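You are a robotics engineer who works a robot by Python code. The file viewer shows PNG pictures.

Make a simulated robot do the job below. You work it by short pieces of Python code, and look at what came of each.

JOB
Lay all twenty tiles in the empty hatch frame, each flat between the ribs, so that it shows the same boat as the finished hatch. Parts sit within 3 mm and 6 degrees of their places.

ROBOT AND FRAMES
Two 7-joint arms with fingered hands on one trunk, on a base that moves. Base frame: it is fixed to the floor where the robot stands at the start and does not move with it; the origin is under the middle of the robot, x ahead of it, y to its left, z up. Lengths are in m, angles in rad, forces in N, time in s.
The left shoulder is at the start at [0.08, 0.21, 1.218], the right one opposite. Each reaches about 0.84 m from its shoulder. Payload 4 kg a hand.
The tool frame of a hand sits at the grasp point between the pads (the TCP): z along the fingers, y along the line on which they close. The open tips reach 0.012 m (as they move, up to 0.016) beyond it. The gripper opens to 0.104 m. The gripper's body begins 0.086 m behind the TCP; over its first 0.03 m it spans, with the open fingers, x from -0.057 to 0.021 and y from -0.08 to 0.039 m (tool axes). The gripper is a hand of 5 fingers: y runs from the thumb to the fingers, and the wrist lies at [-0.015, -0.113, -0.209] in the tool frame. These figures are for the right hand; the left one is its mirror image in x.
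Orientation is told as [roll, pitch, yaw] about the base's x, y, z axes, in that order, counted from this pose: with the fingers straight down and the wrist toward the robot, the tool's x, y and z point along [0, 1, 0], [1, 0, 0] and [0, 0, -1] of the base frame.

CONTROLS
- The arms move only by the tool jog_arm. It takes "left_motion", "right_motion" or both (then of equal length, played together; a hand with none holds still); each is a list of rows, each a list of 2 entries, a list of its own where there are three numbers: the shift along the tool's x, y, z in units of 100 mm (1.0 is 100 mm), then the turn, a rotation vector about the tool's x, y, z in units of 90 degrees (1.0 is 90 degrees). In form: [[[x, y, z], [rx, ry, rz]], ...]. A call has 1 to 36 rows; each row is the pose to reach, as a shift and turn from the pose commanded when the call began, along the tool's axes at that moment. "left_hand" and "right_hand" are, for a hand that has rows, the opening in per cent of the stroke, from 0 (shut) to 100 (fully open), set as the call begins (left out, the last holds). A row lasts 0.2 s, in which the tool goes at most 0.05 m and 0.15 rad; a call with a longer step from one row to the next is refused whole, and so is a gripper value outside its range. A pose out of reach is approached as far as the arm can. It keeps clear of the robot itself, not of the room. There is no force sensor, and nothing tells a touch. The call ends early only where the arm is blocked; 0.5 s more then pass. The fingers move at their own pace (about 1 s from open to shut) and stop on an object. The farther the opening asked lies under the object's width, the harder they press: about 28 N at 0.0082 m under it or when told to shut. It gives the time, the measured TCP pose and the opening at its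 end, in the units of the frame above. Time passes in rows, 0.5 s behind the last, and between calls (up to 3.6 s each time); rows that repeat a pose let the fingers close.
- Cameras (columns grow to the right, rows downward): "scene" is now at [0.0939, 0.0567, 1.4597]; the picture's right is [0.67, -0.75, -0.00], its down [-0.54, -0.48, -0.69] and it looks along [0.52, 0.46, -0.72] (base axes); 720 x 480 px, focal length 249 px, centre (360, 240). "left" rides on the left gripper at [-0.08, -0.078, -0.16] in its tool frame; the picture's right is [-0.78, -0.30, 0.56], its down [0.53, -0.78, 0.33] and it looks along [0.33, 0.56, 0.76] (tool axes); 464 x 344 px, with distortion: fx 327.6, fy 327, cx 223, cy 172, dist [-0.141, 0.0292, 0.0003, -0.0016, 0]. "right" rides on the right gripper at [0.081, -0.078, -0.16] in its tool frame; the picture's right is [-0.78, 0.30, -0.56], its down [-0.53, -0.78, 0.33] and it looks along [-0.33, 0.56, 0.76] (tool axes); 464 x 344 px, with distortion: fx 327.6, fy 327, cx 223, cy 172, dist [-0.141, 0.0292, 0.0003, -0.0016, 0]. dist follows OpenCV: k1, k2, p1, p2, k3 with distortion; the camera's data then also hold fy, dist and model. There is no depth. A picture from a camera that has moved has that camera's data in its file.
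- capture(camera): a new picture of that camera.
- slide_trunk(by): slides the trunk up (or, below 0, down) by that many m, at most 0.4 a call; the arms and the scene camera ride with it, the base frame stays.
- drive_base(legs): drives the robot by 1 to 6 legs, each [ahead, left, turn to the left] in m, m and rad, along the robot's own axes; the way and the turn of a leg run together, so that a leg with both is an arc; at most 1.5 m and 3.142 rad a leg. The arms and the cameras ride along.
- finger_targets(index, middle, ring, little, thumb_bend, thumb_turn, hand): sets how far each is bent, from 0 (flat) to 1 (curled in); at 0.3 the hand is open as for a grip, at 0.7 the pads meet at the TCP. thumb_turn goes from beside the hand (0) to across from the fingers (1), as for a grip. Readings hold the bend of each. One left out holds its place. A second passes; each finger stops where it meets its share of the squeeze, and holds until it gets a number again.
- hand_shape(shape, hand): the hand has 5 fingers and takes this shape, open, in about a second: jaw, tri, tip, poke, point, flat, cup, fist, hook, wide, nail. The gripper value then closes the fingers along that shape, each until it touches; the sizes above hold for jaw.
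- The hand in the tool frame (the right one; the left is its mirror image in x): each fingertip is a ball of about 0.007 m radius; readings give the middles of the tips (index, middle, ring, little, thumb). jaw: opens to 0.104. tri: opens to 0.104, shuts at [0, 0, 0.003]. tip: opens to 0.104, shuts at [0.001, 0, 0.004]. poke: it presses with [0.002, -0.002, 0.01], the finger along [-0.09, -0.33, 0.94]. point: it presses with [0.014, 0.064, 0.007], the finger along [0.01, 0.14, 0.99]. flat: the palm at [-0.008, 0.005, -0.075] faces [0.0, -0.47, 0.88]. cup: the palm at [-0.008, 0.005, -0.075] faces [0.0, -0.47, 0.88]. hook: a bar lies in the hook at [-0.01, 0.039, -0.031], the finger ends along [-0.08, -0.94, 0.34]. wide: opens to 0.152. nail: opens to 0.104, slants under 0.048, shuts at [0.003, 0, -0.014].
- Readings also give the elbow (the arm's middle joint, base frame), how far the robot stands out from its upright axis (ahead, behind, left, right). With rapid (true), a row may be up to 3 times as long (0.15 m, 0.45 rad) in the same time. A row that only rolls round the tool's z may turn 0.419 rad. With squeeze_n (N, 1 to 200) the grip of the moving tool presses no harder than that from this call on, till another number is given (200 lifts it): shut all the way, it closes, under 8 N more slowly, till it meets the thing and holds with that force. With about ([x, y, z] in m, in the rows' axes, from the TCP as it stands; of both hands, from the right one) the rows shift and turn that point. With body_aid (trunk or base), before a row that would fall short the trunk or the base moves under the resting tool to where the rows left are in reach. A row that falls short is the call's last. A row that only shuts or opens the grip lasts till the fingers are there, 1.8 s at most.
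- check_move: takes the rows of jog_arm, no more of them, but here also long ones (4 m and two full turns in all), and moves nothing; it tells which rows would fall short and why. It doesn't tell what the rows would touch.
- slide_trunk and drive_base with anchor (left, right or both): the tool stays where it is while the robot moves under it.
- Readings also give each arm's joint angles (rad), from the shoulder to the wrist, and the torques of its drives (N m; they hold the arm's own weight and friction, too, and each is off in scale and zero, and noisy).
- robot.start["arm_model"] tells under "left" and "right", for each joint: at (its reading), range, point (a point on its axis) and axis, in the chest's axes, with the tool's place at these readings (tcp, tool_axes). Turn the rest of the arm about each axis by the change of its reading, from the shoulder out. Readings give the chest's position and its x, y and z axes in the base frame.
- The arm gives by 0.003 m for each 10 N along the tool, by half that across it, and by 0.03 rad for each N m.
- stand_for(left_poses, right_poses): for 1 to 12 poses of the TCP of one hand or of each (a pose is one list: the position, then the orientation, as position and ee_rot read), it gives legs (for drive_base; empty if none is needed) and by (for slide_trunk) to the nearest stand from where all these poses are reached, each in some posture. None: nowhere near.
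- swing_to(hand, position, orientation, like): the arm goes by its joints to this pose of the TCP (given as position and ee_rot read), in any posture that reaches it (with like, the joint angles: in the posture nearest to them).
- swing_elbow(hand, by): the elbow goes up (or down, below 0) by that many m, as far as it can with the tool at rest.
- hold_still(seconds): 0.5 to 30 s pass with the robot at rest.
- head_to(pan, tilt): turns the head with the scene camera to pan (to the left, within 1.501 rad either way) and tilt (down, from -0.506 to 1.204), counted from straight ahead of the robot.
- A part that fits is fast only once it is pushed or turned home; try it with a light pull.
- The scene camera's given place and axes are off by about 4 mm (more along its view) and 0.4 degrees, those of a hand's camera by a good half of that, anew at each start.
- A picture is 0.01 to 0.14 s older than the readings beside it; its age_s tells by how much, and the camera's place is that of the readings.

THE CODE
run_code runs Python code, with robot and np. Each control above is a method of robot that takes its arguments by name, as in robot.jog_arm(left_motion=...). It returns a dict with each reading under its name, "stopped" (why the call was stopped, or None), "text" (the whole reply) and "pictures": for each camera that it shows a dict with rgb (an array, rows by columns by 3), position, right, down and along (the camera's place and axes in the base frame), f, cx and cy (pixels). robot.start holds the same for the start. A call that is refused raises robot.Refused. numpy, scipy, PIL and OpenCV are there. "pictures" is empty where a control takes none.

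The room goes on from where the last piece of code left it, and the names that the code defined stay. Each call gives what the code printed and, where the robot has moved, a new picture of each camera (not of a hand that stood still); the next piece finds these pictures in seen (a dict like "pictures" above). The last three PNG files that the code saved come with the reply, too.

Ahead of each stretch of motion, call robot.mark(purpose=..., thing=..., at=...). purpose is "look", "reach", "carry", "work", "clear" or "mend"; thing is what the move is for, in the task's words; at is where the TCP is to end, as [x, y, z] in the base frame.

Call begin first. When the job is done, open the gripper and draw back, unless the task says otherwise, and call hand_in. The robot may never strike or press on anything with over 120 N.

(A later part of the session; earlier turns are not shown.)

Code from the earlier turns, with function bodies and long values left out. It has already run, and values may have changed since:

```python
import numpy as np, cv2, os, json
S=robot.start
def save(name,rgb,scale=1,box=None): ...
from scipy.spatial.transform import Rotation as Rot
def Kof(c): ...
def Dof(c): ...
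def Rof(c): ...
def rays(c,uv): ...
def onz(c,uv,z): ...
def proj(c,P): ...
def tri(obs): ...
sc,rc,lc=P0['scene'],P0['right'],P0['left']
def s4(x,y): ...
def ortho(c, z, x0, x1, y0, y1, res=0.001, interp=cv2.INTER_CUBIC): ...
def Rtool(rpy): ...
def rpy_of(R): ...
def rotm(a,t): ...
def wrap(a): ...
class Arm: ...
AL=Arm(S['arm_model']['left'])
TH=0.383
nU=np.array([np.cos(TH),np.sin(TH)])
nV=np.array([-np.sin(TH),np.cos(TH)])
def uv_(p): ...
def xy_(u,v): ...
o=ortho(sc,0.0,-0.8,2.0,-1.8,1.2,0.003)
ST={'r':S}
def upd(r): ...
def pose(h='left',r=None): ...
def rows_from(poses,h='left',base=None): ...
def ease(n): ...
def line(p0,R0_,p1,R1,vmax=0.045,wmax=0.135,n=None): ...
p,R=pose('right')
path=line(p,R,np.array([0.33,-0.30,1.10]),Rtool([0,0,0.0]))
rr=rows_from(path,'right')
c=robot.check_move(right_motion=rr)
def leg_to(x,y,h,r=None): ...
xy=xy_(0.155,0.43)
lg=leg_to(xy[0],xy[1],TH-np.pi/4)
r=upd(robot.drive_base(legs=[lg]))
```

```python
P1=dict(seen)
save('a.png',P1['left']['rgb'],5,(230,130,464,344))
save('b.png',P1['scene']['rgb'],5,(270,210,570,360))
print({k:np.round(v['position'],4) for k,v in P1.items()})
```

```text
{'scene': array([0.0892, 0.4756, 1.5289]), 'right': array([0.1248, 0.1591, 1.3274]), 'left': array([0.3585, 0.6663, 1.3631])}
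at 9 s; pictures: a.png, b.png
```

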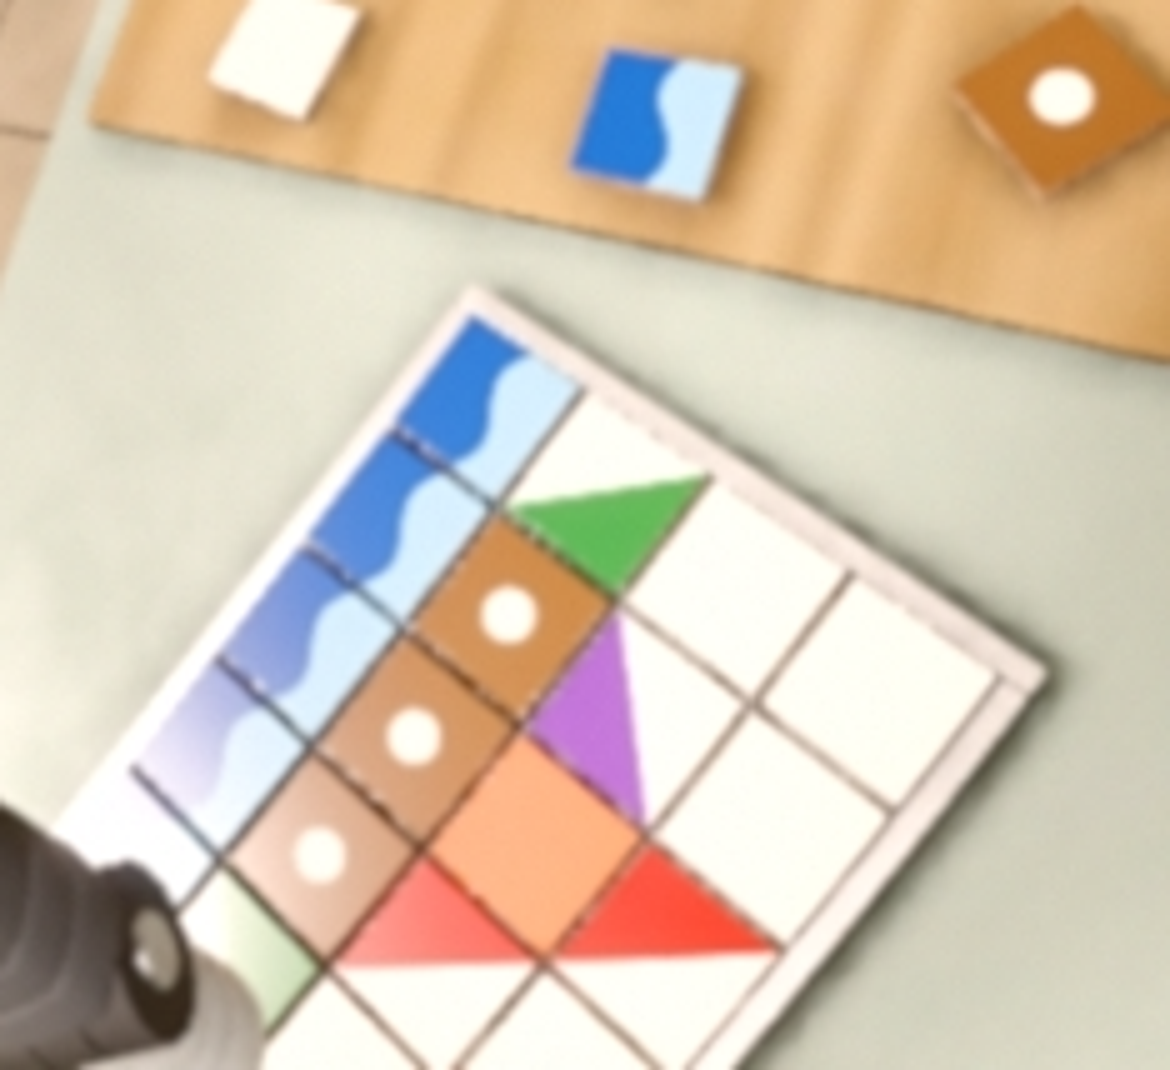

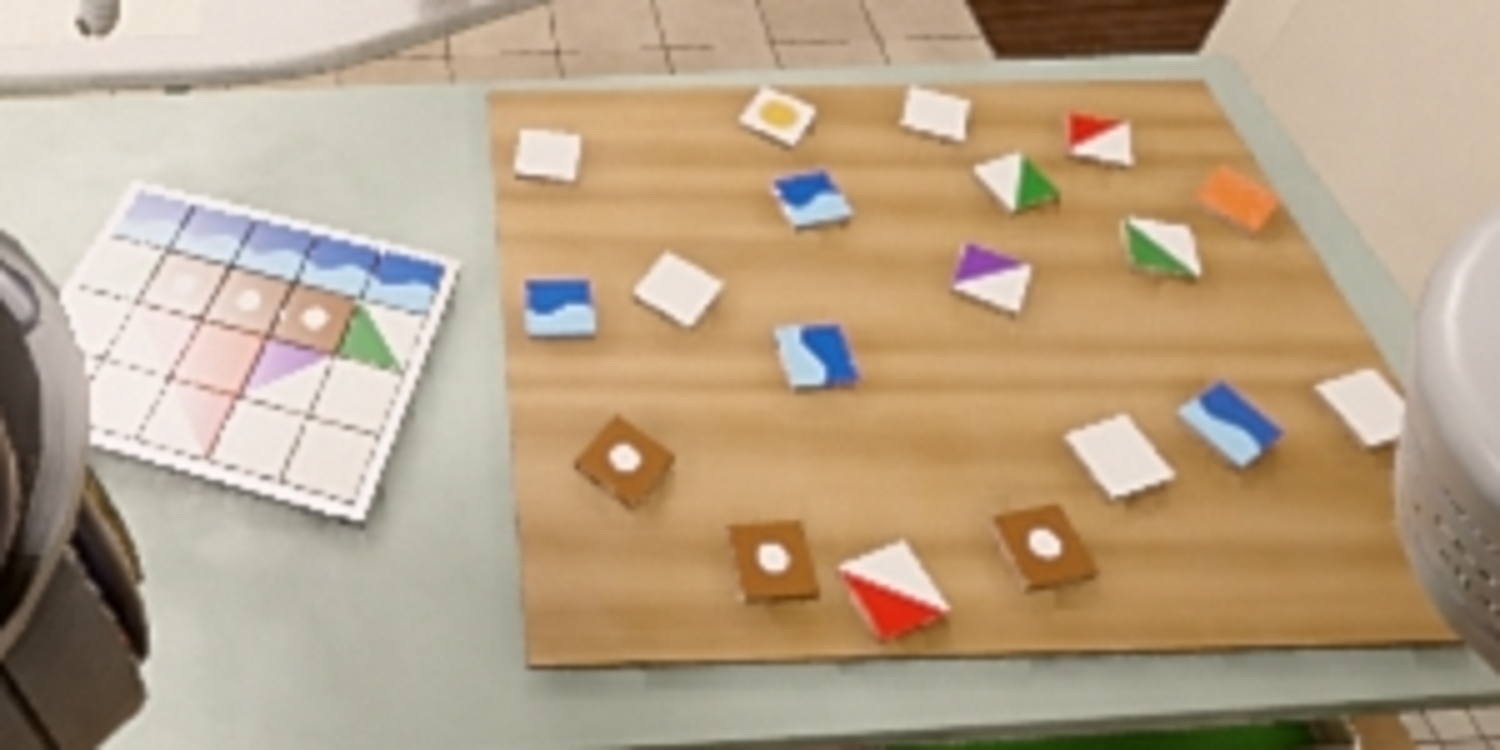

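```python
def blob(c,uv,r=6,dark=False):
    im=np.asarray(c['rgb'],float)[...,2]
    u,v=int(round(uv[0])),int(round(uv[1]))
    for _ in range(3):
        w=im[v-r:v+r+1,u-r:u+r+1];yy,xx=np.mgrid[-r:r+1,-r:r+1];m=xx**2+yy**2<=r*r
        if dark: w=255-w
        lo=np.median(w[(xx**2+yy**2>(r-1.2)**2)&m]);a=np.clip(w-lo-0.25*(w[m].max()-lo),0,None)*m
        cu=u+(a*xx).sum()/a.sum();cv_=v+(a*yy).sum()/a.sum();u,v=int(round(cu)),int(round(cv_))
    return np.array([cu,cv_])
def s5(x,y): return (270+(x+.5)/5-.5,210+(y+.5)/5-.5)
def l5(x,y): return (230+(x+.5)/5-.5,130+(y+.5)/5-.5)
l1,s1=P1['left'],P1['scene']
a=blob(lc,(255,215),9);b=blob(l1,(442,150),10);cc=blob(s1,s5(624,457),5)
print(tri([(lc,a),(l1,b)]),tri([(lc,a),(l1,b),(s1,cc)]),tri([(l1,b),(s1,cc)]),tri([(lc,a),(s1,cc)]),sep='\n')
a=blob(lc,(216,69),7,True);b=blob(l1,(299,56),8,True);cc=blob(s1,s5(778,114),5,True)
print(tri([(lc,a),(l1,b)]),tri([(lc,a),(l1,b),(s1,cc)]),sep='\n')
for q,w in (((508,614),(315,317)),((413,736),(249,298))):
    print(tri([(l1,blob(l1,l5(*q),9)),(s1,blob(s1,s5(*w),4))]))
o=ortho(l1,0.897,0.33,0.62,0.58,0.9,0.0003)
save('a.png',o)
```

```text
(array([0.47066906, 0.49344448, 0.87773688]), [array([-0. , -0.2]), array([0.2, 0.2])])
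(array([0.47116727, 0.49625015, 0.88168436]), [array([-3. , -0.2]), array([-1.3,  0.5]), array([1.3, 1.7])])
(array([0.46629902, 0.50040838, 0.89704502]), [array([0.1, 0.2]), array([ 0.1, -0.1])])
(array([0.48176417, 0.50085858, 0.86313304]), [array([-1.9, -1.8]), array([0. , 1.4])])
(array([0.78796099, 0.44970443, 0.87861759]), [array([-0.1, -0.2]), array([0.1, 0.1])])
(array([0.78714667, 0.45334965, 0.88200058]), [array([-2.3,  0.3]), array([-1.4,  0.7]), array([1.5, 1.4])])
(array([0.49909333, 0.70498957, 0.89793238]), [array([0. , 0.9]), array([ 0.4, -0.1])])
(array([0.49736683, 0.74919694, 0.89912418]), [array([-0.1,  1.3]), array([ 0.6, -0.2])])
at 9 s; pictures: a.png
```

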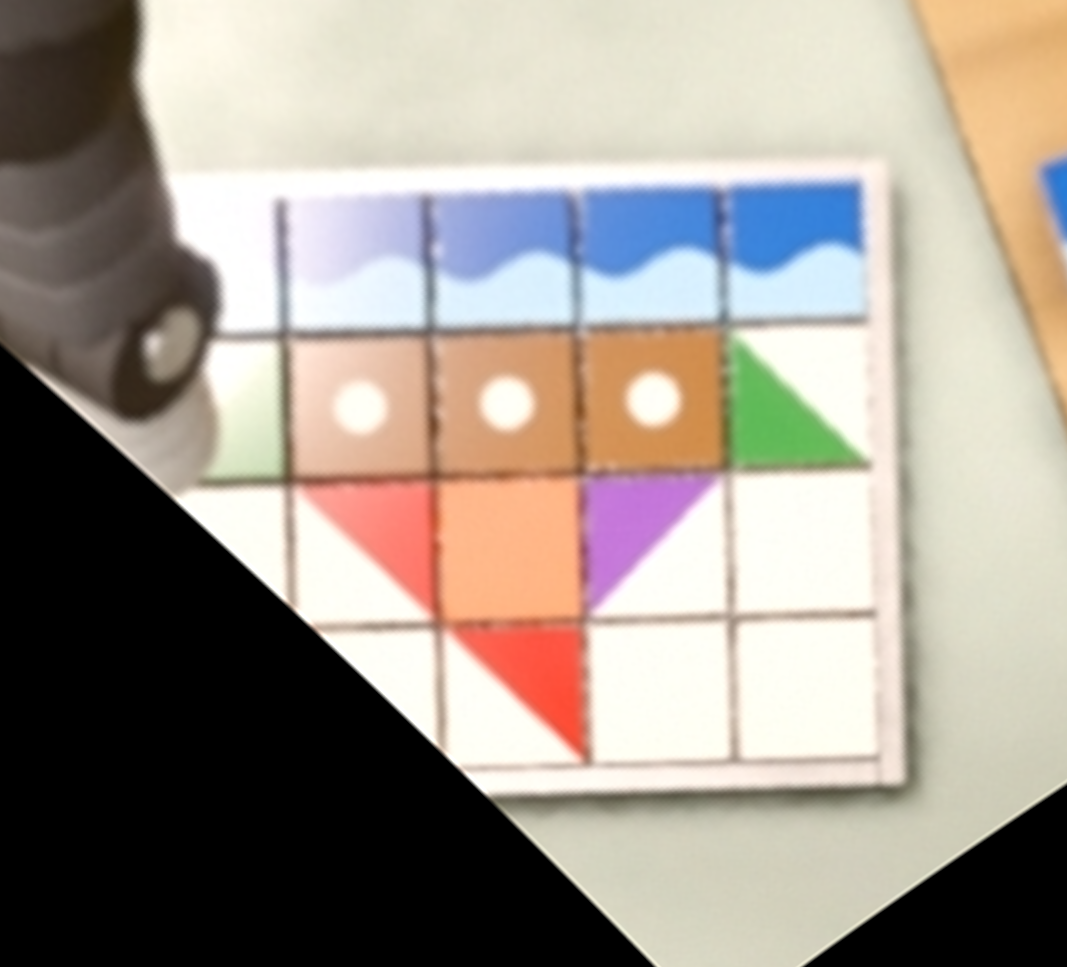

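```python
def chest(r=None):
    r=r or ST['r'];A=np.array(r['chest axes']).T;u,_,vt=np.linalg.svd(A);return np.array(r['chest position']),u@vt
def refine(arm,q,p,R,it=4):
    q=q.copy()
    for _ in range(it):
        pp,RR,pts=arm.fk(q);e=np.r_[p-pp,Rot.from_matrix(R@RR.T).as_rotvec()*0.2]
        J=np.zeros((6,7));Rc=np.eye(3)
        for i in range(7):
            a=Rc@arm.a[i];J[:3,i]=np.cross(a,pp-pts[i]);J[3:,i]=a*0.2;Rc=Rc@rotm(arm.a[i],q[i]-arm.q0[i])
        q+=J.T@np.linalg.solve(J@J.T+1e-5*np.eye(6),e)
    return q
def ikw(p,R,ch=None,n=24,arm=AL):
    cp,cR=ch or chest();pl=cR.T@(p-cp);Rl=cR.T@R;out=[]
    for q,E,mg,ph in arm.ik(pl,Rl,n):
        q=refine(arm,q,pl,Rl,2);mg=np.minimum(q-arm.lim[:,0],arm.lim[:,1]-q).min()
        out.append((q,cp+cR@arm.fk(q)[2][3],mg,ph))
    return out
cp,cR=chest();pp,RR,pts=AL.fk(np.array(ST['r']['left_joint angles']));print(cp+cR@pp,ST['r']['left_position'],uv_(cp+cR@AL.S))
def P3(u,v,z): return np.r_[xy_(u,v),z]
# frame corner estimates from the first scene picture
print(uv_(onz(sc,[s4(502,211),s4(402,180),s4(385,303),s4(158,260)],0.885)))
print('hatch in 1st scene',uv_(onz(sc,[s4(808,256),s4(647,366),s4(484,249)],0.885)))
print('hatch in left',uv_(onz(l1,[l5(476,286),l5(1046,668)],0.885)))
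for yaw in (0,90,-90,180):
  for (u,v) in ((0.56,0.72),(0.56,0.90),(0.70,0.72),(0.70,0.90)):
    sol=[s for s in ikw(P3(u,v,0.89),Rtool([0,0,TH+np.radians(yaw)])) if s[0][1]>0 and s[0][5]<0]
    if sol:
        b=max(sol,key=lambda s:s[2]);print(yaw,u,v,len(sol),np.round(b[0],2),round(b[2],2),np.round(b[1][2],2))
    else: print(yaw,u,v,'none')
```

```text
[0.45690828 0.70829496 1.20499469] [0.4607, 0.7096, 1.2031] [[0.3584453  0.52564101]]
[[0.72857505 0.67786549]
 [0.73894329 0.80598768]
 [0.57782718 0.69054786]
 [0.55598619 0.92983783]]
hatch in 1st scene [[0.765524   0.36726797]
 [0.58662123 0.43185892]
 [0.67216687 0.65673346]]
hatch in left [[0.77073843 0.37216421]
 [0.59284684 0.43761024]]
0 0.56 0.72 9 [ 0.85  1.21  2.18  1.98 -0.49 -1.66 -2.34] 0.35 1.19
0 0.56 0.9 9 [ 1.4   1.23  1.86  1.36 -0.73 -1.58 -2.17] 0.43 1.19
0 0.7 0.72 10 [ 0.52  1.04  1.87  1.71 -0.34 -1.43 -1.69] 0.57 1.14
0 0.7 0.9 10 [ 1.23  1.24  1.8   1.11 -0.7  -1.34 -1.83] 0.63 1.2
90 0.56 0.72 8 [-0.45  0.63  2.12  2.05 -0.88 -1.12  0.59] 0.45 1.05
90 0.56 0.9 10 [ 0.7   0.68  1.54  1.67 -0.71 -1.03  0.06] 0.89 1.05
90 0.7 0.72 12 [ 0.05  0.88  1.66  1.62 -1.31 -1.03  0.77] 0.91 1.1
90 0.7 0.9 10 [ 0.75  0.95  1.45  1.27 -1.2  -0.89  0.44] 1.11 1.11
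-90 0.56 0.72 none
-90 0.56 0.9 7 [ 1.74  1.43  2.4   0.56 -2.14 -1.68 -2.98] 0.03 1.26
-90 0.7 0.72 7 [ 0.96  1.24  1.76  1.   -1.18 -1.85 -2.82] 0.15 1.19
-90 0.7 0.9 none
180 0.56 0.72 8 [ 0.49  1.23  1.92  1.51 -1.87 -1.43  1.96] 0.58 1.2
180 0.56 0.9 9 [ 1.12  1.24  1.76  0.96 -2.04 -1.42  1.94] 0.58 1.2
180 0.7 0.72 7 [ 0.72  1.35  1.97  0.89 -2.11 -1.58  2.39] 0.42 1.23
180 0.7 0.9 none
at 9 s; pictures: none, as the robot has not moved
```

```python
pL,RL=pose('left')
CT=RL.T@(l1['position']-pL);CR=RL.T@Rof(l1);print(CT,CR)
def camat(p,R,CT_=None,CR_=None):
    CT_=CT if CT_ is None else CT_;CR_=CR if CR_ is None else CR_
    M=R@CR_;return dict(position=p+R@CT_,right=M[:,0],down=M[:,1],along=M[:,2],f=327.6,fy=327.,cx=223.,cy=172.,dist=l1['dist'])
fa=TH-np.radians(4.7);Fc=P3(0.640,0.807,0.885)
fu=np.array([np.cos(fa),np.sin(fa),0]);fv=np.array([-np.sin(fa),np.cos(fa),0])
cor=np.array([Fc+a*0.1*fu+b*0.122*fv for a,b in ((1,1),(1,-1),(-1,-1),(-1,1))])
for yaw in (0,30,45,60,90):
    R=Rtool([0,0,fa+np.radians(yaw)]);c=camat(np.zeros(3),R)
    d=rays(c,(340,175))[0];p=Fc-d*0.42-c['position']
    print(yaw,np.round(uv_(p),3),round(p[2],3),np.round(proj(camat(p,R),cor)).tolist(),len(ikw(p,R)))
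```

```text
[-0.08016485 -0.07758979 -0.15960311] [[-0.7758553   0.53695568  0.33125089]
 [-0.29916416 -0.77536375  0.55615813]
 [ 0.5554722   0.33239984  0.76220797]]
0 [[0.549 0.874]] 1.107 [[236.0, 166.0], [381.0, 66.0], [488.0, 188.0], [289.0, 295.0]] 10
30 [[0.528 0.819]] 1.107 [[260.0, 119.0], [440.0, 88.0], [458.0, 262.0], [246.0, 252.0]] 10
45 [[0.529 0.79 ]] 1.107 [[279.0, 99.0], [465.0, 111.0], [426.0, 289.0], [235.0, 226.0]] 16
60 [[0.537 0.762]] 1.107 [[302.0, 83.0], [482.0, 142.0], [388.0, 306.0], [232.0, 199.0]] 16
90 [[0.573 0.716]] 1.107 [[358.0, 66.0], [483.0, 217.0], [313.0, 305.0], [243.0, 147.0]] 8
at 9 s; pictures: none, as the robot has not moved
```

```python
def orthoUV(c,z,u0,u1,v0,v1,res=0.0005,ang=None,org=(0,0)):
    ang=TH if ang is None else ang
    a=np.array([np.cos(ang),np.sin(ang)]);b=np.array([-np.sin(ang),np.cos(ang)])
    us=u1-res*np.arange(int(round((u1-u0)/res)));vs=v1-res*np.arange(int(round((v1-v0)/res)))
    U,V=np.meshgrid(us,vs,indexing='ij')
    P=np.c_[np.array(org)[None,:2]+U.reshape(-1,1)*a+V.reshape(-1,1)*b,np.full(U.size,z)]
    uv=proj(c,P).astype(np.float32);q=(P-np.array(c['position']))@Rof(c)
    uv[(q[:,2]<0.01)|(np.hypot(q[:,0],q[:,1])>q[:,2]*(1.3 if 'dist' in c else 5))]=-100
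    return cv2.remap(np.ascontiguousarray(c['rgb']).astype(np.uint8),uv[:,0].reshape(U.shape),uv[:,1].reshape(U.shape),cv2.INTER_CUBIC)
save('a.png',orthoUV(lc,0.883,0.45,0.95,-0.25,0.4,0.0005))
cr=onz(l1,[l5(1080,6),l5(955,90),l5(1040,190),(464.5,150.5)],0.883);print(uv_(cr))
d=cr[1]-cr[0];print(np.degrees(np.arctan2(d[1],d[0])-TH),np.linalg.norm(d));d=cr[2]-cr[1];print(np.degrees(np.arctan2(d[1],d[0])-TH),np.linalg.norm(d))
print(onz(l1,blob(l1,(442,150),10),0.883))
```

```text
[[0.62067546 0.25574489]
 [0.64884494 0.28612359]
 [0.62121434 0.3119677 ]
 [0.59216108 0.28164889]]
47.16092498874527 0.04142927947592864
136.91343011355855 0.03783342549298089
[[0.46978899 0.49516978 0.883     ]]
at 9 s; pictures: a.png
```

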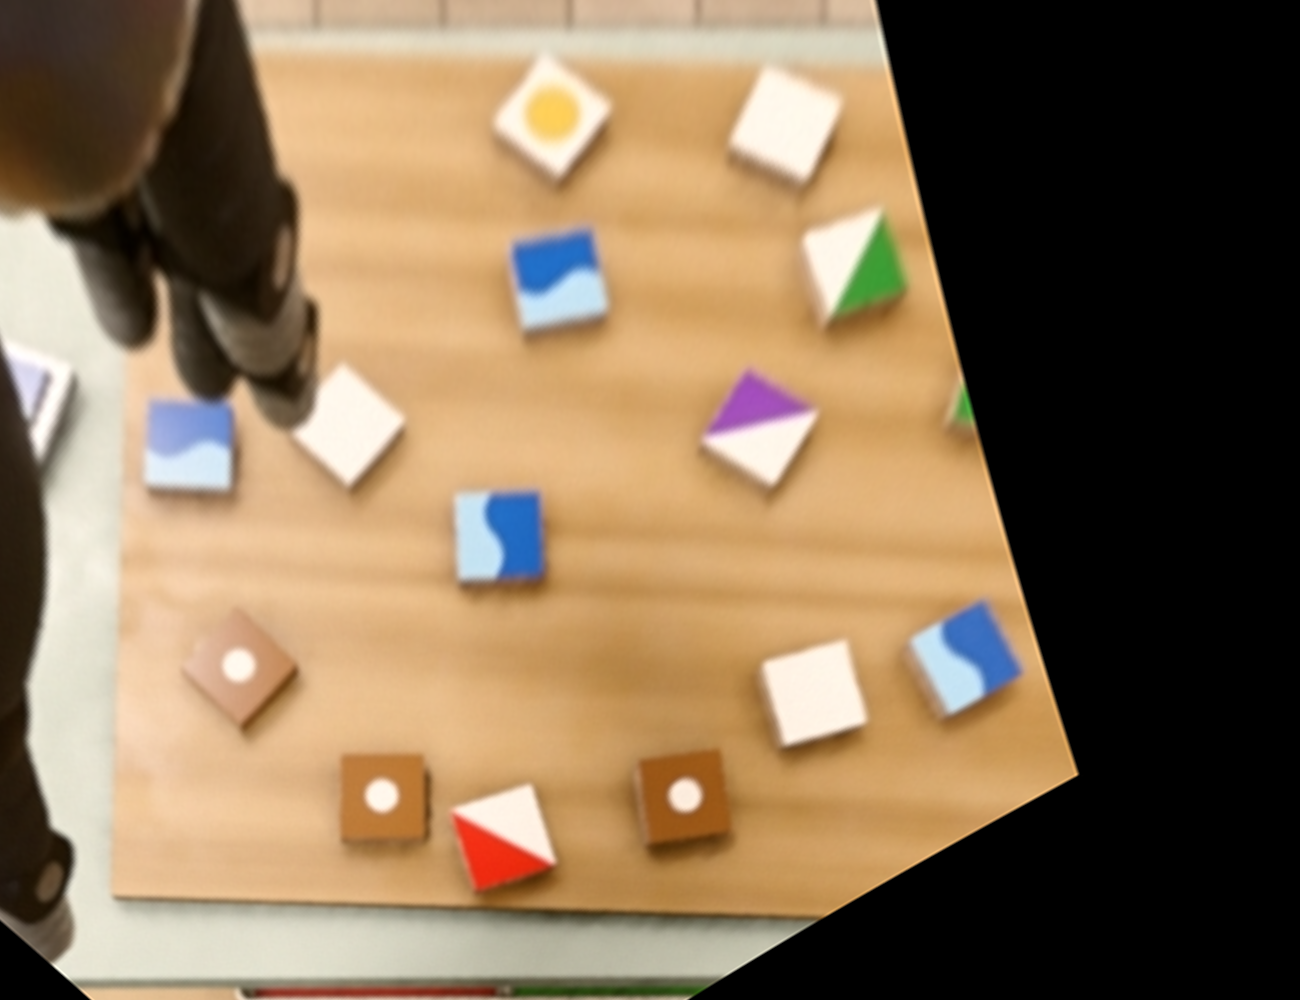

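```python
yaw=TH+np.radians(-43);pH=np.array([0.470,0.495,1.00]);RH=Rtool([0,0,yaw])
for q,E,mg,ph in ikw(pH,RH):
    if q[5]<0: print(np.round(q,2),np.round(uv_(E)[0],2),round(E[2],2),round(mg,2))
p,R=pose()
c=robot.check_move(left_motion=rows_from([(pH,RH),(np.array([0.470,0.495,0.89]),RH),(pH,RH),(Fc+[0,0,0.1],Rtool([0,0,fa])),(Fc,Rtool([0,0,fa]))]));print(c['text'])
```

```text
[-0.67  2.01  2.28  2.13 -0.7  -0.77 -1.93] [0.37 0.26] 1.43 0.16
[-0.81  1.83  2.11  2.13 -0.72 -0.91 -1.71] [0.34 0.24] 1.37 0.33
[-0.91  1.63  1.97  2.13 -0.71 -1.06 -1.51] [0.3  0.23] 1.31 0.44
[-0.98  1.42  1.85  2.13 -0.67 -1.2  -1.32] [0.28 0.24] 1.25 0.44
[-1.03  1.2   1.73  2.13 -0.6  -1.33 -1.13] [0.27 0.26] 1.18 0.44
[-1.06  0.98  1.62  2.13 -0.51 -1.45 -0.94] [0.27 0.29] 1.12 0.44
[-1.05  0.76  1.49  2.13 -0.4  -1.55 -0.74] [0.28 0.33] 1.07 0.44
[-1.    0.55  1.34  2.13 -0.28 -1.62 -0.54] [0.31 0.38] 1.03 0.39
[-0.86  0.38  1.1   2.13 -0.16 -1.66 -0.36] [0.33 0.43] 1.01 0.35
[ 0.09  0.2   0.01  2.13  0.04 -1.68 -0.05] [0.39 0.5 ] 0.99 0.33
[ 1.06  0.37 -1.1   2.13  0.24 -1.63  0.25] [0.45 0.57] 1.01 0.37
[ 1.21  0.55 -1.34  2.13  0.35 -1.58  0.43] [0.49 0.61] 1.03 0.43
[-1.93 -0.55  1.8   2.13  0.35 -1.58  0.43] [0.49 0.61] 1.03 -0.07
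[ 1.26  0.76 -1.49  2.13  0.46 -1.5   0.62] [0.53 0.64] 1.07 0.44
[-1.88 -0.76  1.65  2.13  0.46 -1.5   0.62] [0.53 0.64] 1.07 -0.01
[ 1.26  0.98 -1.62  2.13  0.56 -1.39  0.82] [0.57 0.66] 1.12 0.44
[-1.88 -0.98  1.52  2.13  0.56 -1.39  0.82] [0.57 0.66] 1.12 -0.01
[ 1.24  1.2  -1.73  2.13  0.64 -1.26  1.01] [0.6  0.67] 1.18 0.44
[ 1.19  1.42 -1.84  2.13  0.69 -1.12  1.2 ] [0.62 0.66] 1.25 0.44
[ 1.11  1.63 -1.97  2.13  0.72 -0.98  1.39] [0.64 0.64] 1.31 0.44
[ 1.02  1.82 -2.1   2.13  0.71 -0.84  1.6 ] [0.63 0.61] 1.37 0.34
[ 0.88  2.   -2.27  2.13  0.66 -0.7   1.85] [0.62 0.57] 1.43 0.16
left hand would fall short: row 1, 3 (row 1: joint 1 at its end (1 is at the shoulder); short by 0.003 m and 0.0 rad; another posture of the arm reaches the last pose; with body_aid the robot looks for a place from which the rows are in reach)
left fingertips at the last pose, as now bent (base frame): [[0.348, 0.998, 0.883], [0.344, 1.014, 0.882], [0.34, 1.031, 0.886], [0.332, 1.044, 0.905], [0.234, 0.969, 0.884]]
at 9 s; pictures: scene
```

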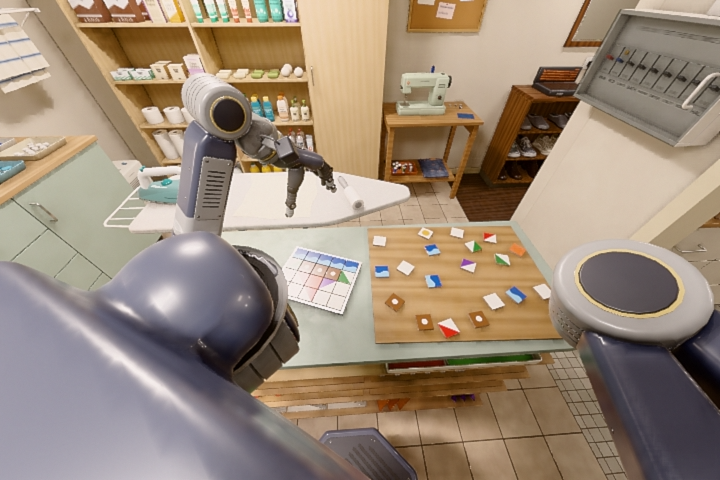

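```python
q0=np.array(ST['r']['left_joint angles']);like=np.array([-0.86,0.38,1.1,2.13,-0.16,-1.66,-0.36])
cp,cR=chest();ok=True
for s in np.linspace(0,1,9):
    pp,RR,pts=AL.fk(q0+(like-q0)*s);print(np.round(uv_(cp+cR@pp)[0],2),round((cp+cR@pp)[2],3),np.round(uv_(cp+cR@pts[3])[0],2),round((cp+cR@pts[3])[2],3))
    ok&=(cp+cR@pp)[2]>0.96
if ok:
    robot.mark(purpose='reach',thing='porthole tile',at=[0.470,0.495,0.885])
    r=upd(robot.swing_to(hand='left',position=pH.tolist(),orientation=[0,0,float(yaw)],like=like.tolist()))
    r=upd(robot.hand_shape(shape='tri',hand='left'))
    print(r['text'])
```

```text
[0.69 0.49] 1.205 [0.55 0.71] 1.153
[0.69 0.51] 1.126 [0.51 0.71] 1.106
[0.68 0.51] 1.052 [0.47 0.7 ] 1.066
[0.65 0.5 ] 0.991 [0.43 0.67] 1.033
[0.62 0.47] 0.948 [0.39 0.63] 1.009
[0.6  0.43] 0.926 [0.36 0.59] 0.994
[0.59 0.38] 0.927 [0.34 0.53] 0.988
[0.6  0.33] 0.952 [0.33 0.48] 0.992
[0.62 0.28] 1.002 [0.33 0.42] 1.006
at 9 s; pictures: none, as the robot has not moved
```

```python
pH=np.array([0.470,0.495,1.04])
robot.mark(purpose='reach',thing='porthole tile',at=[0.470,0.495,0.885])
r=upd(robot.swing_to(hand='left',position=pH.tolist(),orientation=[0,0,float(yaw)],like=like.tolist()))
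r=upd(robot.hand_shape(shape='tri',hand='left'))
print(r['text'])
```

```text
Traceback (most recent call last):
  File "code16", line 4, in <module>
    r=upd(robot.swing_to(hand='left',position=pH.tolist(),orientation=[0,0,float(yaw)],like=like.tolist()))
          ~~~~~~~~~~~~~~^^^^^^^^^^^^^^^^^^^^^^^^^^^^^^^^^^^^^^^^^^^^^^^^^^^^^^^^^^^^^^^^^^^^^^^^^^^^^^^^^^
Refused: it found no way there; nothing moved
at 9 s; pictures: scene
```

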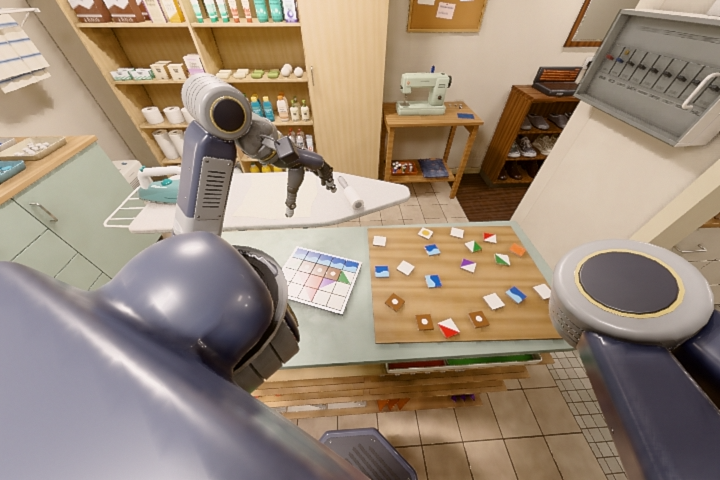

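```python
def jpath(q0,q1,n=11):
    cp,cR=chest();return np.array([cp+cR@AL.fk(q0+(q1-q0)*s)[0] for s in np.linspace(0,1,n)])
for z in (1.0,1.04):
  pH=np.array([0.470,0.495,z])
  for q,E,mg,ph in ikw(pH,RH,n=72):
    if q[5]<0 and abs(q[1])<0.6:
        J=jpath(q0,q);d=(pH-J[0])/np.linalg.norm(pH-J[0]);dev=np.linalg.norm(np.cross(J-J[0],d),axis=1).max()
        print(z,np.round(q,2),round(E[2],3),round(mg,2),'dip',round(z-J[:,2].min(),3),'dev',round(dev,3))
```

```text
1.0 [-1.    0.55  1.34  2.13 -0.28 -1.62 -0.54] 1.031 0.39 dip 0.075 dev 0.164
1.0 [-0.97  0.49  1.28  2.13 -0.24 -1.63 -0.48] 1.021 0.37 dip 0.075 dev 0.165
1.0 [-0.93  0.44  1.2   2.13 -0.2  -1.65 -0.42] 1.013 0.36 dip 0.076 dev 0.168
1.0 [-0.86  0.38  1.1   2.13 -0.16 -1.66 -0.36] 1.006 0.35 dip 0.077 dev 0.173
1.0 [-0.72  0.3   0.93  2.13 -0.11 -1.67 -0.27] 0.998 0.34 dip 0.082 dev 0.183
1.0 [-0.43  0.23  0.59  2.13 -0.04 -1.68 -0.17] 0.992 0.33 dip 0.093 dev 0.205
1.0 [ 0.09  0.2   0.01  2.13  0.04 -1.68 -0.05] 0.99 0.33 dip 0.11 dev 0.241
1.0 [ 0.62  0.23 -0.57  2.13  0.12 -1.67  0.06] 0.992 0.34 dip 0.114 dev 0.266
1.0 [ 0.92  0.3  -0.92  2.13  0.18 -1.65  0.17] 0.998 0.35 dip 0.111 dev 0.271
1.0 [ 1.06  0.37 -1.1   2.13  0.24 -1.63  0.25] 1.005 0.37 dip 0.104 dev 0.264
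1.0 [ 1.13  0.44 -1.2   2.13  0.28 -1.62  0.32] 1.013 0.39 dip 0.097 dev 0.256
1.0 [ 1.17  0.49 -1.27  2.13  0.32 -1.6   0.38] 1.021 0.41 dip 0.094 dev 0.249
1.0 [-1.97 -0.49  1.87  2.13  0.32 -1.6   0.38] 1.021 -0.1 dip -0.0 dev 0.046
1.0 [ 1.21  0.55 -1.34  2.13  0.35 -1.58  0.43] 1.03 0.43 dip 0.09 dev 0.244
1.0 [-1.93 -0.55  1.8   2.13  0.35 -1.58  0.43] 1.03 -0.07 dip -0.0 dev 0.045
1.04 [-0.77  0.57  1.04  2.16 -0.3  -1.79 -0.48] 1.029 0.21 dip 0.115 dev 0.199
1.04 [-0.69  0.5   0.93  2.16 -0.24 -1.81 -0.41] 1.02 0.19 dip 0.116 dev 0.205
1.04 [-0.58  0.44  0.78  2.16 -0.18 -1.83 -0.33] 1.011 0.18 dip 0.119 dev 0.212
1.04 [-0.41  0.39  0.58  2.16 -0.11 -1.84 -0.24] 1.004 0.16 dip 0.124 dev 0.223
1.04 [-0.18  0.35  0.32  2.16 -0.04 -1.85 -0.14] 1.0 0.16 dip 0.13 dev 0.237
1.04 [ 0.1   0.33  0.01  2.16  0.04 -1.85 -0.05] 0.998 0.16 dip 0.134 dev 0.251
1.04 [ 0.38  0.35 -0.31  2.16  0.12 -1.84  0.05] 0.999 0.17 dip 0.134 dev 0.263
1.04 [ 0.61  0.39 -0.58  2.16  0.19 -1.83  0.15] 1.004 0.18 dip 0.134 dev 0.269
1.04 [ 0.78  0.44 -0.78  2.16  0.26 -1.81  0.23] 1.011 0.2 dip 0.129 dev 0.267
1.04 [ 0.9   0.5  -0.92  2.16  0.32 -1.78  0.31] 1.019 0.22 dip 0.122 dev 0.262
1.04 [ 0.98  0.56 -1.03  2.16  0.38 -1.76  0.38] 1.029 0.25 dip 0.119 dev 0.254
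at 9 s; pictures: none, as the robot has not moved
```

```python
pH=np.array([0.470,0.495,0.97])
ends=[s for s in ikw(pH,RH,n=72) if s[0][5]<0 and 0<s[0][1]<0.9 and s[0][0]<0.3]
for pm in ([0.47,0.58,1.06],[0.46,0.56,1.02],[0.45,0.60,1.02]):
  pm=np.array(pm)
  print(pm,robot.check_move(left_motion=rows_from([(pm,RH)]))['text'][:80])
  for q,E,mg,ph in ikw(pm,RH,n=24):
    if q[5]<0 and q[1]<0 and mg>0:
        best=min(((pH[2]-jpath(q,e[0])[:,2].min(),i) for i,e in enumerate(ends)))
        print('  ',np.round(q,2),round(mg,2),'dip',round(best[0],3),np.round(ends[best[1]][0],2))
```

```text
[0.47 0.58 1.06] every row is in reach
left fingertips at the last pose, as now bent (base frame)
   [-1.8  -0.66  2.1   2.21  0.67 -1.75  0.23] 0.07 dip 0.026 [-1.09  0.38  1.38  2.09 -0.16 -1.53 -0.41]
   [-1.67 -0.86  1.89  2.21  0.8  -1.6   0.39] 0.2 dip 0.02 [-1.14  0.64  1.58  2.09 -0.29 -1.47 -0.66]
   [-1.6  -1.08  1.74  2.21  0.9  -1.43  0.54] 0.07 dip 0.013 [-1.13  0.79  1.66  2.09 -0.36 -1.42 -0.81]
[0.46 0.56 1.02] every row is in reach
left fingertips at the last pose, as now bent (base frame)
   [-1.82 -0.38  2.07  2.22  0.41 -1.71  0.07] 0.05 dip 0.023 [-1.04  0.31  1.3   2.09 -0.12 -1.54 -0.34]
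   [-1.66 -0.57  1.83  2.22  0.53 -1.62  0.25] 0.21 dip 0.018 [-1.14  0.57  1.53  2.09 -0.26 -1.49 -0.6 ]
   [-1.6  -0.77  1.67  2.22  0.63 -1.5   0.43] 0.27 dip 0.011 [-1.12  0.86  1.69  2.09 -0.39 -1.4  -0.88]
   [-1.59 -1.    1.55  2.22  0.72 -1.36  0.6 ] 0.15 dip 0.006 [-1.12  0.86  1.69  2.09 -0.39 -1.4  -0.88]
[0.45 0.6  1.02] every row is in reach
left fingertips at the last pose, as now bent (base frame)
   [-1.58 -0.38  2.01  2.25  0.53 -1.71 -0.05] 0.29 dip 0.018 [-1.06  0.34  1.33  2.09 -0.13 -1.54 -0.37]
   [-1.44 -0.56  1.79  2.25  0.63 -1.6   0.11] 0.32 dip 0.013 [-1.14  0.71  1.62  2.09 -0.33 -1.45 -0.73]
   [-1.39 -0.77  1.65  2.25  0.73 -1.47  0.28] 0.32 dip 0.007 [-1.12  0.86  1.69  2.09 -0.39 -1.4  -0.88]
   [-1.38 -1.    1.53  2.25  0.81 -1.31  0.44] 0.16 dip 0.003 [-1.12  0.86  1.69  2.09 -0.39 -1.4  -0.88]
at 9 s; pictures: scene
```

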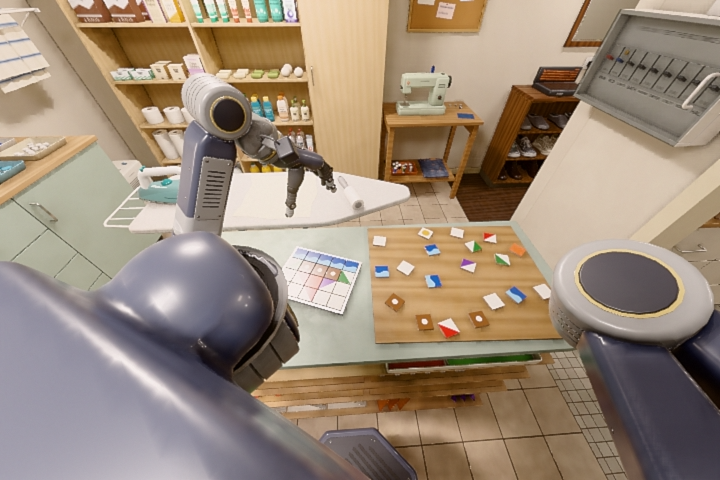

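```python
VIEWS=[]
def snap(tag,r=None):
    r=r or ST['r']
    c=r.get('pictures',{}).get('left')
    if c is None: c=robot.capture(camera='left')['pictures']['left']
    p,R=pose('left',r);v=dict(tag=tag,c=c,p=p,R=R,r={k:x for k,x in r.items() if k not in('pictures','text')});VIEWS.append(v);return v
def jog(path,hand=None,**kw):
    rows=rows_from(path)
    if hand is not None: kw['left_hand']=float(hand)
    return upd(robot.jog_arm(left_motion=rows,**kw))
def show(r=None):
    r=r or ST['r'];print('t',r['t'],'pos',r['left_position'],'rot',r['left_ee_rot'],'gap',r['left_finger_gap'],'q',r['left_joint angles'],'elbow',r['left_elbow'],'chest',r['chest position'])
VIEWS.append(dict(tag='stand',c=l1,p=pL,R=RL,r=None))
robot.mark(purpose='reach',thing='porthole tile',at=[0.470,0.495,0.885])
upd(robot.hand_shape(shape='tri',hand='left'))
p,R=pose()
r=jog(line(p,R,np.array([0.465,0.58,1.04]),RH),hand=58)
print(r['text'],r['pictures'].keys())
v=snap('way1')
```

```text
t: 11.8
left_position: [0.4644, 0.5777, 1.0416]
left_ee_rot: [0.001, -0.002, -0.368]
left_finger_gap: 0.0595
left_shape: tri
left_bend: [0.47, 0.47, 0.95, 0.96, 0.47, 1.0]
left_fingertips: [[-0.0086, 0.0372, 0.0038], [0.0093, 0.0368, 0.004], [0.0253, -0.0074, -0.0553], [0.0359, -0.0083, -0.0621], [0.0002, -0.0375, 0.0031]]
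left_joint angles: [-1.6, -0.806, 1.796, 2.234, 0.731, -1.562, 0.379]
left_joint torques: [0.84, -6.78, 4.74, 2.42, -0.2, 0.61, -0.07]
left_elbow: [0.207, 0.8241, 1.0766]
right_position: [0.1651, 0.0538, 1.1687]
right_ee_rot: [0.002, -0.003, -0.399]
right_finger_gap: 0.1039
right_shape: jaw
right_bend: [0.3, 0.3, 0.3, 0.3, 0.3, 0.97]
right_fingertips: [[0.0057, 0.0581, 0.0027], [-0.0105, 0.059, 0.0034], [-0.0279, 0.0581, 0.0001], [-0.0436, 0.057, -0.0188], [0.0, -0.0598, 0.0021]]
right_joint angles: [-0.524, 1.731, 1.11, 2.358, -1.363, -1.939, -1.726]
right_joint torques: [1.18, 9.16, -3.68, -1.89, 0.72, -0.25, 0.13]
right_elbow: [0.2654, 0.2874, 1.3283]
left joints allow a turn about the tool's z of: [1.571, -0.524]
trunk travel left (down, up): [-0.663, 0.177]
robot x, y, heading: [-0.0157, 0.4605, -0.411]
stands out: [0.467, 0.27, 0.499, 0.364]
chest position: [-0.0155, 0.4601, 1.2887]
chest axes: [[0.9208, -0.39, -0.0019], [0.39, 0.9208, -0.0009], [0.0021, 0.0001, 1.0]]
head pan, tilt: [0.73, 0.805] dict_keys([])
at 12 s; pictures: scene, left
```

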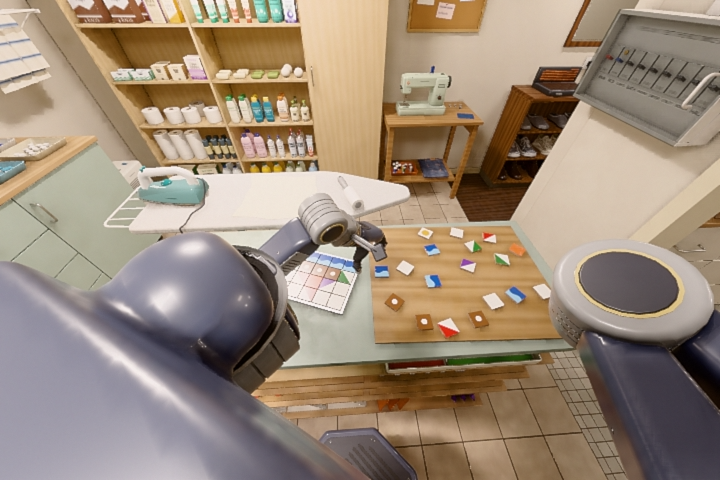

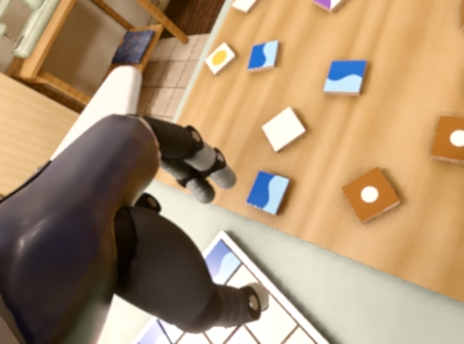

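```python
l2=v['c']
print(tri([(l1,blob(l1,(442,150),10)),(l2,blob(l2,(370,194),13))]))
print(tri([(l1,blob(l1,(299,56),8,True)),(l2,blob(l2,(219,57),9,True))]))
q0=np.array(ST['r']['left_joint angles'])
pH=np.array([0.470,0.495,0.975])
ends=[s for s in ikw(pH,RH,n=72) if s[0][5]<0 and 0.3<s[0][1]<0.6 and s[0][0]<0.3]
for e in ends: print(np.round(e[0],2),round(jpath(q0,e[0])[:,2].min(),3))
like=ends[len(ends)//2][0]
r=upd(robot.swing_to(hand='left',position=pH.tolist(),orientation=[0,0,float(yaw)],like=like.tolist()));show()
v=snap('hover20')
```

```text
(array([0.47107953, 0.49345909, 0.87859052]), [array([-0.1, -0.2]), array([0.1, 0.3])])
(array([0.78535988, 0.45090971, 0.88221671]), [array([-0. , -0.1]), array([0. , 0.1])])
[-1.13  0.57  1.52  2.1  -0.26 -1.51 -0.6 ] 0.957
[-1.12  0.51  1.47  2.1  -0.23 -1.52 -0.53] 0.956
[-1.1   0.44  1.42  2.1  -0.19 -1.54 -0.47] 0.955
[-1.07  0.39  1.36  2.1  -0.16 -1.55 -0.41] 0.954
[-1.05  0.35  1.31  2.1  -0.14 -1.55 -0.37] 0.952
[-1.01  0.31  1.26  2.1  -0.12 -1.56 -0.33] 0.951
t 15.4 pos [0.4701, 0.4942, 0.9761] rot [0.002, 0.007, -0.365] gap 0.0595 q [-1.084, 0.408, 1.377, 2.103, -0.182, -1.553, -0.426] elbow [0.1276, 0.5061, 1.0115] chest [-0.0165, 0.4594, 1.2883]
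at 15 s; pictures: scene, left
```

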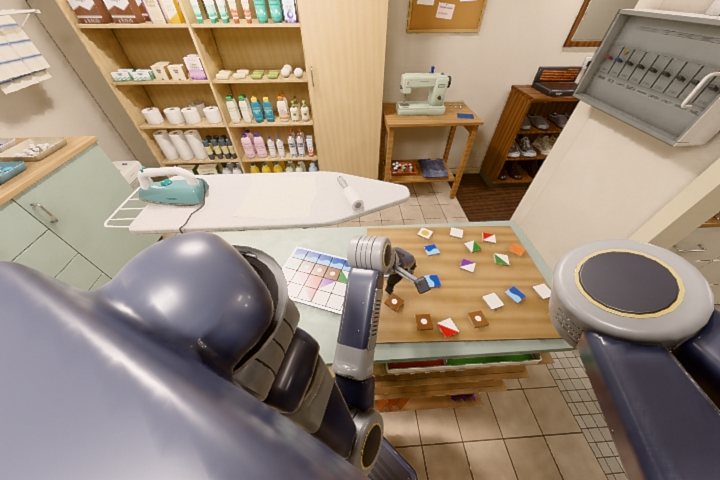

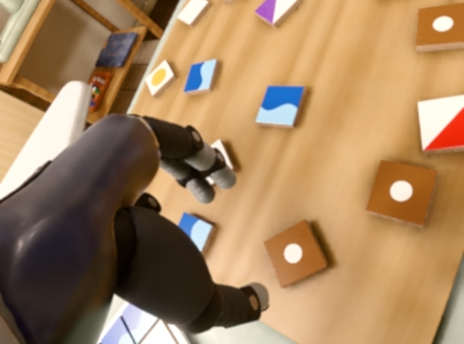

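```python
l3=v['c']
save('a.png',l3['rgb'],5,(200,90,464,330))
for nm,obs in dict(p20=[(l1,blob(l1,(442,150),10)),(l2,blob(l2,(370,194),13)),(l3,blob(l3,(293,253),15))],sun=[(l1,blob(l1,(299,56),8,True)),(l2,blob(l2,(219,57),9,True)),(l3,blob(l3,(159,77),9,True))]).items():
    print(nm,tri(obs),tri(obs[1:]))
```

```text
p20 (array([0.47095783, 0.4933105 , 0.87756561]), [array([0. , 0.1]), array([0.5, 0.5]), array([-0.6, -0.8])]) (array([0.47102811, 0.49335276, 0.8772403 ]), [array([0.5, 0.6]), array([-0.6, -0.7])])
sun (array([0.78757875, 0.45033436, 0.87925106]), [array([-0.1,  0.3]), array([0.5, 0.5]), array([-0.5, -0.9])]) (array([0.79096789, 0.45027806, 0.87680998]), [array([0.3, 0.8]), array([-0.3, -0.8])])
at 15 s; pictures: a.png
```

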